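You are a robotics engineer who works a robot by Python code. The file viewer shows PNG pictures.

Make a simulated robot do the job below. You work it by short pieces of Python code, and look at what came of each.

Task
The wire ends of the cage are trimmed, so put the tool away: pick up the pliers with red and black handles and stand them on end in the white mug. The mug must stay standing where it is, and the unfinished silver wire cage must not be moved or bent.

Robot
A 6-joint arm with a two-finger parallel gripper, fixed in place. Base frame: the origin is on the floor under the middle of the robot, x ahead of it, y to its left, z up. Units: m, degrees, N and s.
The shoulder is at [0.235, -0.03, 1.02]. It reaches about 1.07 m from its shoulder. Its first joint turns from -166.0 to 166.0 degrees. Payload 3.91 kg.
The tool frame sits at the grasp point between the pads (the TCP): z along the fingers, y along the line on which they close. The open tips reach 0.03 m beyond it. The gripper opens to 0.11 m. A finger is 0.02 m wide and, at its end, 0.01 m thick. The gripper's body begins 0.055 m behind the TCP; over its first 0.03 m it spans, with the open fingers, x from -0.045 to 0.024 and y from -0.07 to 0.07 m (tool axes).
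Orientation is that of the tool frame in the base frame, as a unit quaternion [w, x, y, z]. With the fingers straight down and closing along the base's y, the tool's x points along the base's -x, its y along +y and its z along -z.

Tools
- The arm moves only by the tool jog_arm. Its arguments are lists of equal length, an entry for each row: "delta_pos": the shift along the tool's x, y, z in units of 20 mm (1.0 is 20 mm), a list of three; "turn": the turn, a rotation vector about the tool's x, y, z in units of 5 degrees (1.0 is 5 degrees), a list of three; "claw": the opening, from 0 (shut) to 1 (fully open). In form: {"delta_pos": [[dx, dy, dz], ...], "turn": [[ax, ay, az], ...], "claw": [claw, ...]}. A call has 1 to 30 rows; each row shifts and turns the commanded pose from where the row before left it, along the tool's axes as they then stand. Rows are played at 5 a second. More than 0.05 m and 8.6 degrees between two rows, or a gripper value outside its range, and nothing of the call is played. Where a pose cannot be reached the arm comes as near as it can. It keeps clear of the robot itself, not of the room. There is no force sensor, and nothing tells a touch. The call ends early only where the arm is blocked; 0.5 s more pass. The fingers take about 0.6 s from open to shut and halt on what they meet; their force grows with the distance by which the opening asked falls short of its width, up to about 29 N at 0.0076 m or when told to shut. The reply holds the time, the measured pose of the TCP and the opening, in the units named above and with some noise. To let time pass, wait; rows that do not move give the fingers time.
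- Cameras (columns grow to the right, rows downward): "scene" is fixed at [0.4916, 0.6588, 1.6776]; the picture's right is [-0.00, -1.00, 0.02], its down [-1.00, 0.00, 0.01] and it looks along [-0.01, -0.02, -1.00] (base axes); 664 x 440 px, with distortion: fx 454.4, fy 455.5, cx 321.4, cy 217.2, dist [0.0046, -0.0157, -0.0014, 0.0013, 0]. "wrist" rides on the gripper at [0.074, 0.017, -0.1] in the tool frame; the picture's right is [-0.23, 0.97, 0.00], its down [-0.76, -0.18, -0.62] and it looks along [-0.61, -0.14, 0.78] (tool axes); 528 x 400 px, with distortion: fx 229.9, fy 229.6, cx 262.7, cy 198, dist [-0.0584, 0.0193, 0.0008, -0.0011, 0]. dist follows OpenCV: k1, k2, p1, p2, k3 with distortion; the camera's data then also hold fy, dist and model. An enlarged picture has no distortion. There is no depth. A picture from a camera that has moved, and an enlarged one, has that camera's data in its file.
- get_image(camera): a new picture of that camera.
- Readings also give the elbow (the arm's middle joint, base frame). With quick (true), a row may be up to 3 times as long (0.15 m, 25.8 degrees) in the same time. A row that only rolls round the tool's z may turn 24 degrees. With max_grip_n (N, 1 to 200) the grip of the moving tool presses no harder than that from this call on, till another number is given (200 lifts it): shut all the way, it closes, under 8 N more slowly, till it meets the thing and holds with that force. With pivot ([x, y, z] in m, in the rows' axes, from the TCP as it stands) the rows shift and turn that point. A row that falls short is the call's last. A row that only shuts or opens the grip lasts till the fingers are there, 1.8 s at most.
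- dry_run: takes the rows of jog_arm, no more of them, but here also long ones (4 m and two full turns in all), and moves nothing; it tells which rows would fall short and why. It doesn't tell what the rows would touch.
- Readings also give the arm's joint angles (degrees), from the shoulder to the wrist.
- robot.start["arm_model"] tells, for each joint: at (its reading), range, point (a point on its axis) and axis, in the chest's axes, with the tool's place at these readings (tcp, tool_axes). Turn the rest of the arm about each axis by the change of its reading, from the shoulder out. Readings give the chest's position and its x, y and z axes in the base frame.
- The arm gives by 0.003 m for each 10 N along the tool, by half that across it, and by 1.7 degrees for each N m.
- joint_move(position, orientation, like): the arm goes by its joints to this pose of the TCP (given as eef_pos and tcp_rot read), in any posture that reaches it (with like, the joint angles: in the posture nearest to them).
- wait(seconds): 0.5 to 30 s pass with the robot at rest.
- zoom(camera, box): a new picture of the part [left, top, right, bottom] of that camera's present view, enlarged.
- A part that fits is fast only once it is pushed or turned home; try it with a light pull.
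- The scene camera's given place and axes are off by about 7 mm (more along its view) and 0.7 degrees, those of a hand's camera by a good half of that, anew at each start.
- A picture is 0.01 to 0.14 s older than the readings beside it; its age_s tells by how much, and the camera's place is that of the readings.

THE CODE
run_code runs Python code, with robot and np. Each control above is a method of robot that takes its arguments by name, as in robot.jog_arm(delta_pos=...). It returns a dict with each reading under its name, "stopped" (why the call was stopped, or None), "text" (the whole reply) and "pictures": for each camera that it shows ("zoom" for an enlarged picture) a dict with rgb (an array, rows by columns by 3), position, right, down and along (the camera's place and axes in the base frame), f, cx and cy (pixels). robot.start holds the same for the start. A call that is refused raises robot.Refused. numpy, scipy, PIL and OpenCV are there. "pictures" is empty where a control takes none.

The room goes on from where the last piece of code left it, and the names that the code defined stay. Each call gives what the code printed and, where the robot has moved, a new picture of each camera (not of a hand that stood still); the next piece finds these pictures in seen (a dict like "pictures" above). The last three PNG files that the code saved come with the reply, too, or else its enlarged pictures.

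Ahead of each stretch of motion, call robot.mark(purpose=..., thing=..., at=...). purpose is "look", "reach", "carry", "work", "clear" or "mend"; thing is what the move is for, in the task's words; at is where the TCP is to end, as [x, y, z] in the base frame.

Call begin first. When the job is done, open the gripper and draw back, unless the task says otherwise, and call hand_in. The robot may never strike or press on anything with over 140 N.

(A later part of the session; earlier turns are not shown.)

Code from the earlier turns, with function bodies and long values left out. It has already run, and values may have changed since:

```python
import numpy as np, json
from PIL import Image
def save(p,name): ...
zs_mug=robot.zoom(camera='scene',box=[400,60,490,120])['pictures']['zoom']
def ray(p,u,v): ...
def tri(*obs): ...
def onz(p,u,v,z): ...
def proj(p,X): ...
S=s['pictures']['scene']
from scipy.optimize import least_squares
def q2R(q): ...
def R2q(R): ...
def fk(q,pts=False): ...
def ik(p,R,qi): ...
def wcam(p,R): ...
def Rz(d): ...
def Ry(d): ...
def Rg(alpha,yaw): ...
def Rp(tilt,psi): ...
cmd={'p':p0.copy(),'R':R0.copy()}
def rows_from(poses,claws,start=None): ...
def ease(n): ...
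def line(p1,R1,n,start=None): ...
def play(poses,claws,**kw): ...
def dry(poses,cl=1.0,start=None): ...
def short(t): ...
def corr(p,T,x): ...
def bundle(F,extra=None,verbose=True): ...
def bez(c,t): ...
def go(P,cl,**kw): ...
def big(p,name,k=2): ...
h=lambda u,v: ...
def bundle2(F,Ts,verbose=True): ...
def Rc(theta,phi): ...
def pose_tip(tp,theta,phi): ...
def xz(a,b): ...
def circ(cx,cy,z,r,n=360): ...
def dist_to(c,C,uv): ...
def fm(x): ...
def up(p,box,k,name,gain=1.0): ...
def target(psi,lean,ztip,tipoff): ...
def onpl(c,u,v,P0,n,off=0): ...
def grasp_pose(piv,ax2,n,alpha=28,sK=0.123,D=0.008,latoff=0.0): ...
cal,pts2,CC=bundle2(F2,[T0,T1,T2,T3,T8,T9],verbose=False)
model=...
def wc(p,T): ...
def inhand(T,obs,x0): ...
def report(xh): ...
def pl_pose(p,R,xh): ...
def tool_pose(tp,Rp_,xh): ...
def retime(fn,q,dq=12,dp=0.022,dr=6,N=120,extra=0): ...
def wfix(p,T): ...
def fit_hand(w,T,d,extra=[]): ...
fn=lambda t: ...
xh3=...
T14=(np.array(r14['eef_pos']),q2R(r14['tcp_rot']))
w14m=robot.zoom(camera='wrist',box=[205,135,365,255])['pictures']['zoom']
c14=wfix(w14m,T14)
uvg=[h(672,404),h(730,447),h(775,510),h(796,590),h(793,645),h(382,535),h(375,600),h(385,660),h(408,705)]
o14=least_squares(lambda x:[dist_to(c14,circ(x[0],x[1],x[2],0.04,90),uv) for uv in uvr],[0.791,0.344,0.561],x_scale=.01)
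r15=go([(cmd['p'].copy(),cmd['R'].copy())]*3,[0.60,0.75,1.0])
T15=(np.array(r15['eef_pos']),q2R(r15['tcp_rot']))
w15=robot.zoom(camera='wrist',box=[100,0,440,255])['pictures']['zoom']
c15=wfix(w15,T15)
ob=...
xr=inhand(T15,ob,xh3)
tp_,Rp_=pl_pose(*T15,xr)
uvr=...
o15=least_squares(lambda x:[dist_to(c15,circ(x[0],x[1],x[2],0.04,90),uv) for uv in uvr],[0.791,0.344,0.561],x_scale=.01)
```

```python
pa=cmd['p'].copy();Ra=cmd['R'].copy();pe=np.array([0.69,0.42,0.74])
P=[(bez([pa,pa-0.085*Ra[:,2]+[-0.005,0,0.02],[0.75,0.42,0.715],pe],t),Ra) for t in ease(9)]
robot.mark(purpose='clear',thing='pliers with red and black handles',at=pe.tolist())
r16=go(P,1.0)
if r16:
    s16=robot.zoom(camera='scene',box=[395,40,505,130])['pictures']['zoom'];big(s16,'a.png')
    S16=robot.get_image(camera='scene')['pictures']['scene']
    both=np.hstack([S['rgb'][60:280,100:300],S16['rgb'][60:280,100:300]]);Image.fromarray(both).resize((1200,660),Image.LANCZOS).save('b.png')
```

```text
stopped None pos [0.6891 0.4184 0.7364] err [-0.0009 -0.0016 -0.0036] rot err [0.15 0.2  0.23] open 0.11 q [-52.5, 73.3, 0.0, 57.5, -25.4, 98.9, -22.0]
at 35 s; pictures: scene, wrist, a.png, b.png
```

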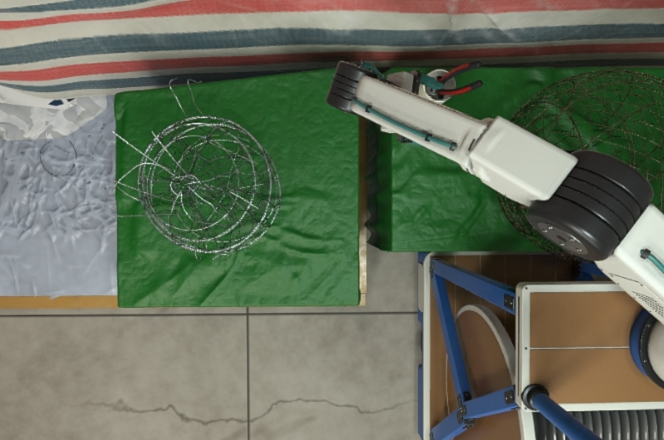

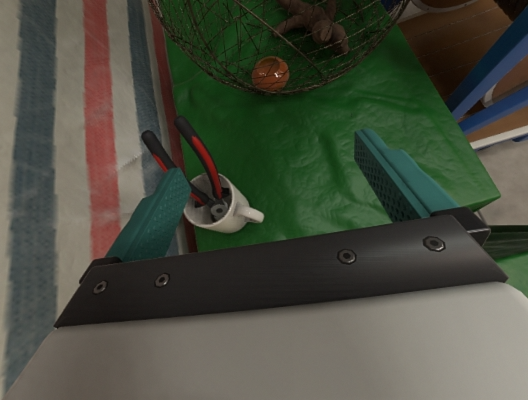

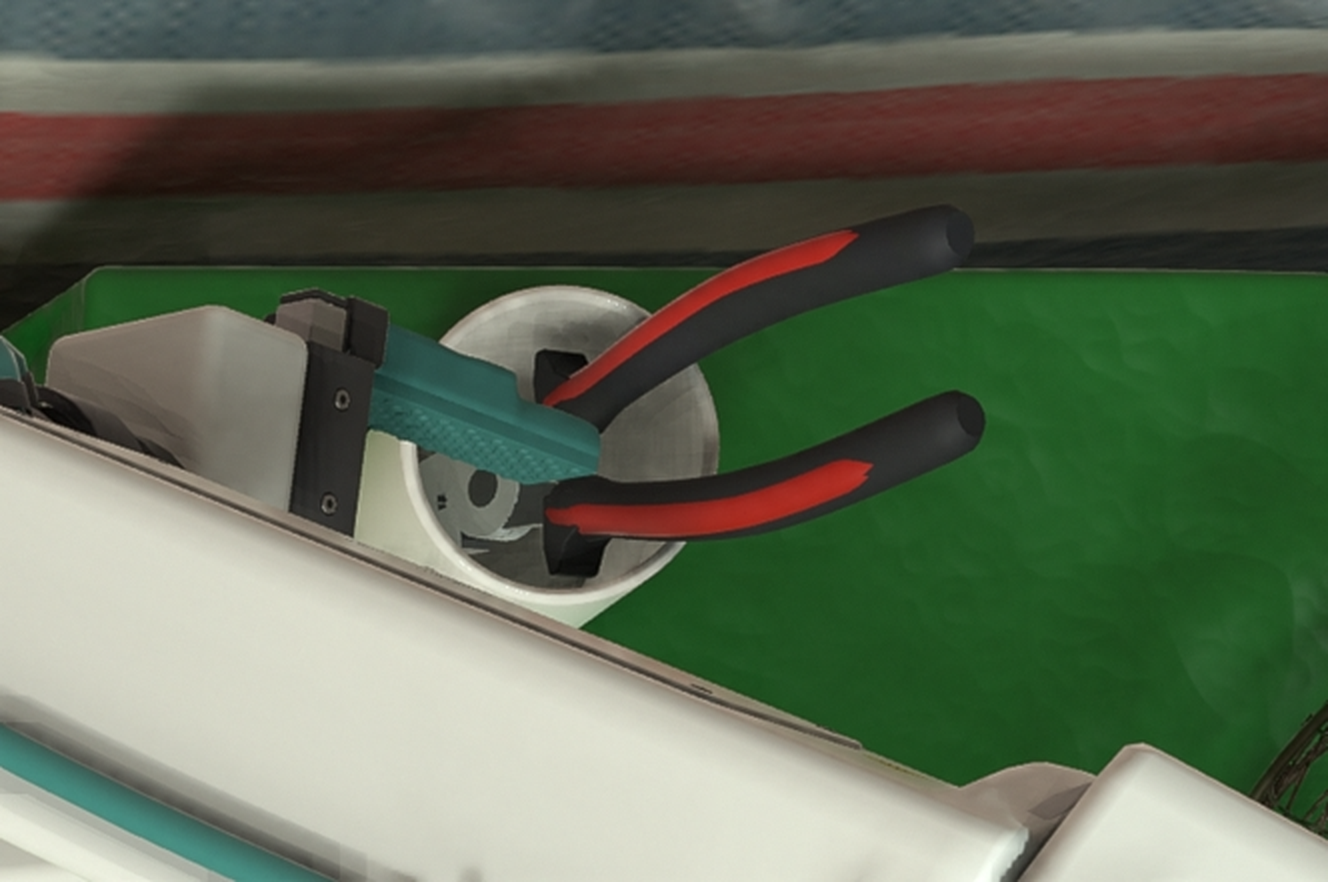

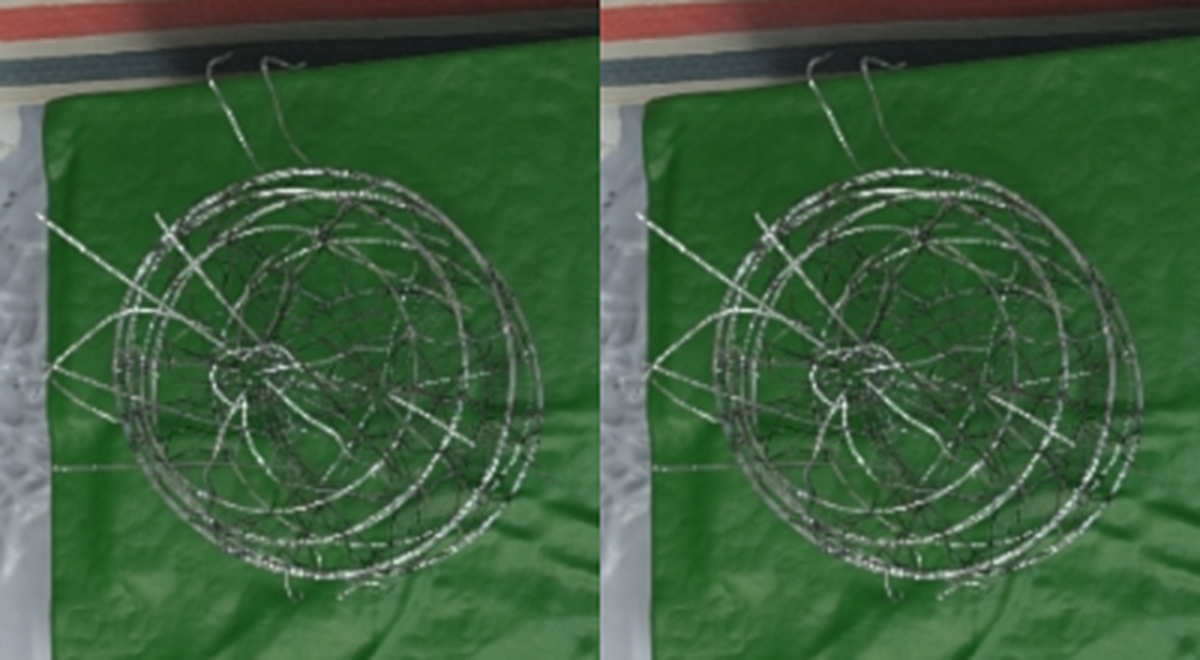

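```python
cs=corr(s16,None,cal[:12]);c0_=corr(zs_mug,None,cal[:12])
f=lambda c,uvs:least_squares(lambda x:[dist_to(c,circ(x[0],x[1],0.561,0.04,90),uv) for uv in uvs],[0.791,0.344],x_scale=.01).x
print('mug now',f(cs,[h(560,285),h(720,450),h(400,460),h(560,603),h(445,335)]),'start',f(c0_,[(171,190),(409,186),(292,68),(290,309)]))
T16=(np.array(r16['eef_pos']),q2R(r16['tcp_rot']))
ob2=ob+[(cs,k,h(*uv),0.001) for k,uv in dict(Rred_end=(858,233),Lred_end=(871,465),Lred_st=(546,514),Rred_st=(547,403),pivot=(482,490),Rcap=(959,235),Lcap=(970,418)).items()]
xr=inhand(T15,ob2,xr);tp_,Rp_=pl_pose(*T15,xr);print('tip',tp_,'lean',np.degrees(np.arccos(-Rp_[2,0])))
print('nearest finger tip to pliers',min(np.linalg.norm(T16[0]+T16[1]@[0,y,0.03]-(tp_+Rp_@m)) for y in(-.055,.055) for m in model.values()))
```

```text
mug now [0.7906 0.345 ] start [0.7899 0.3452]
res 2.99 cost 25.19
tip [0.79   0.3718 0.4754] lean 28.6300644783498
nearest finger tip to pliers 0.13088337102685457
at 35 s; pictures: none, as the robot has not moved
```

Request:
hand_in()

```text
Handed in.
```

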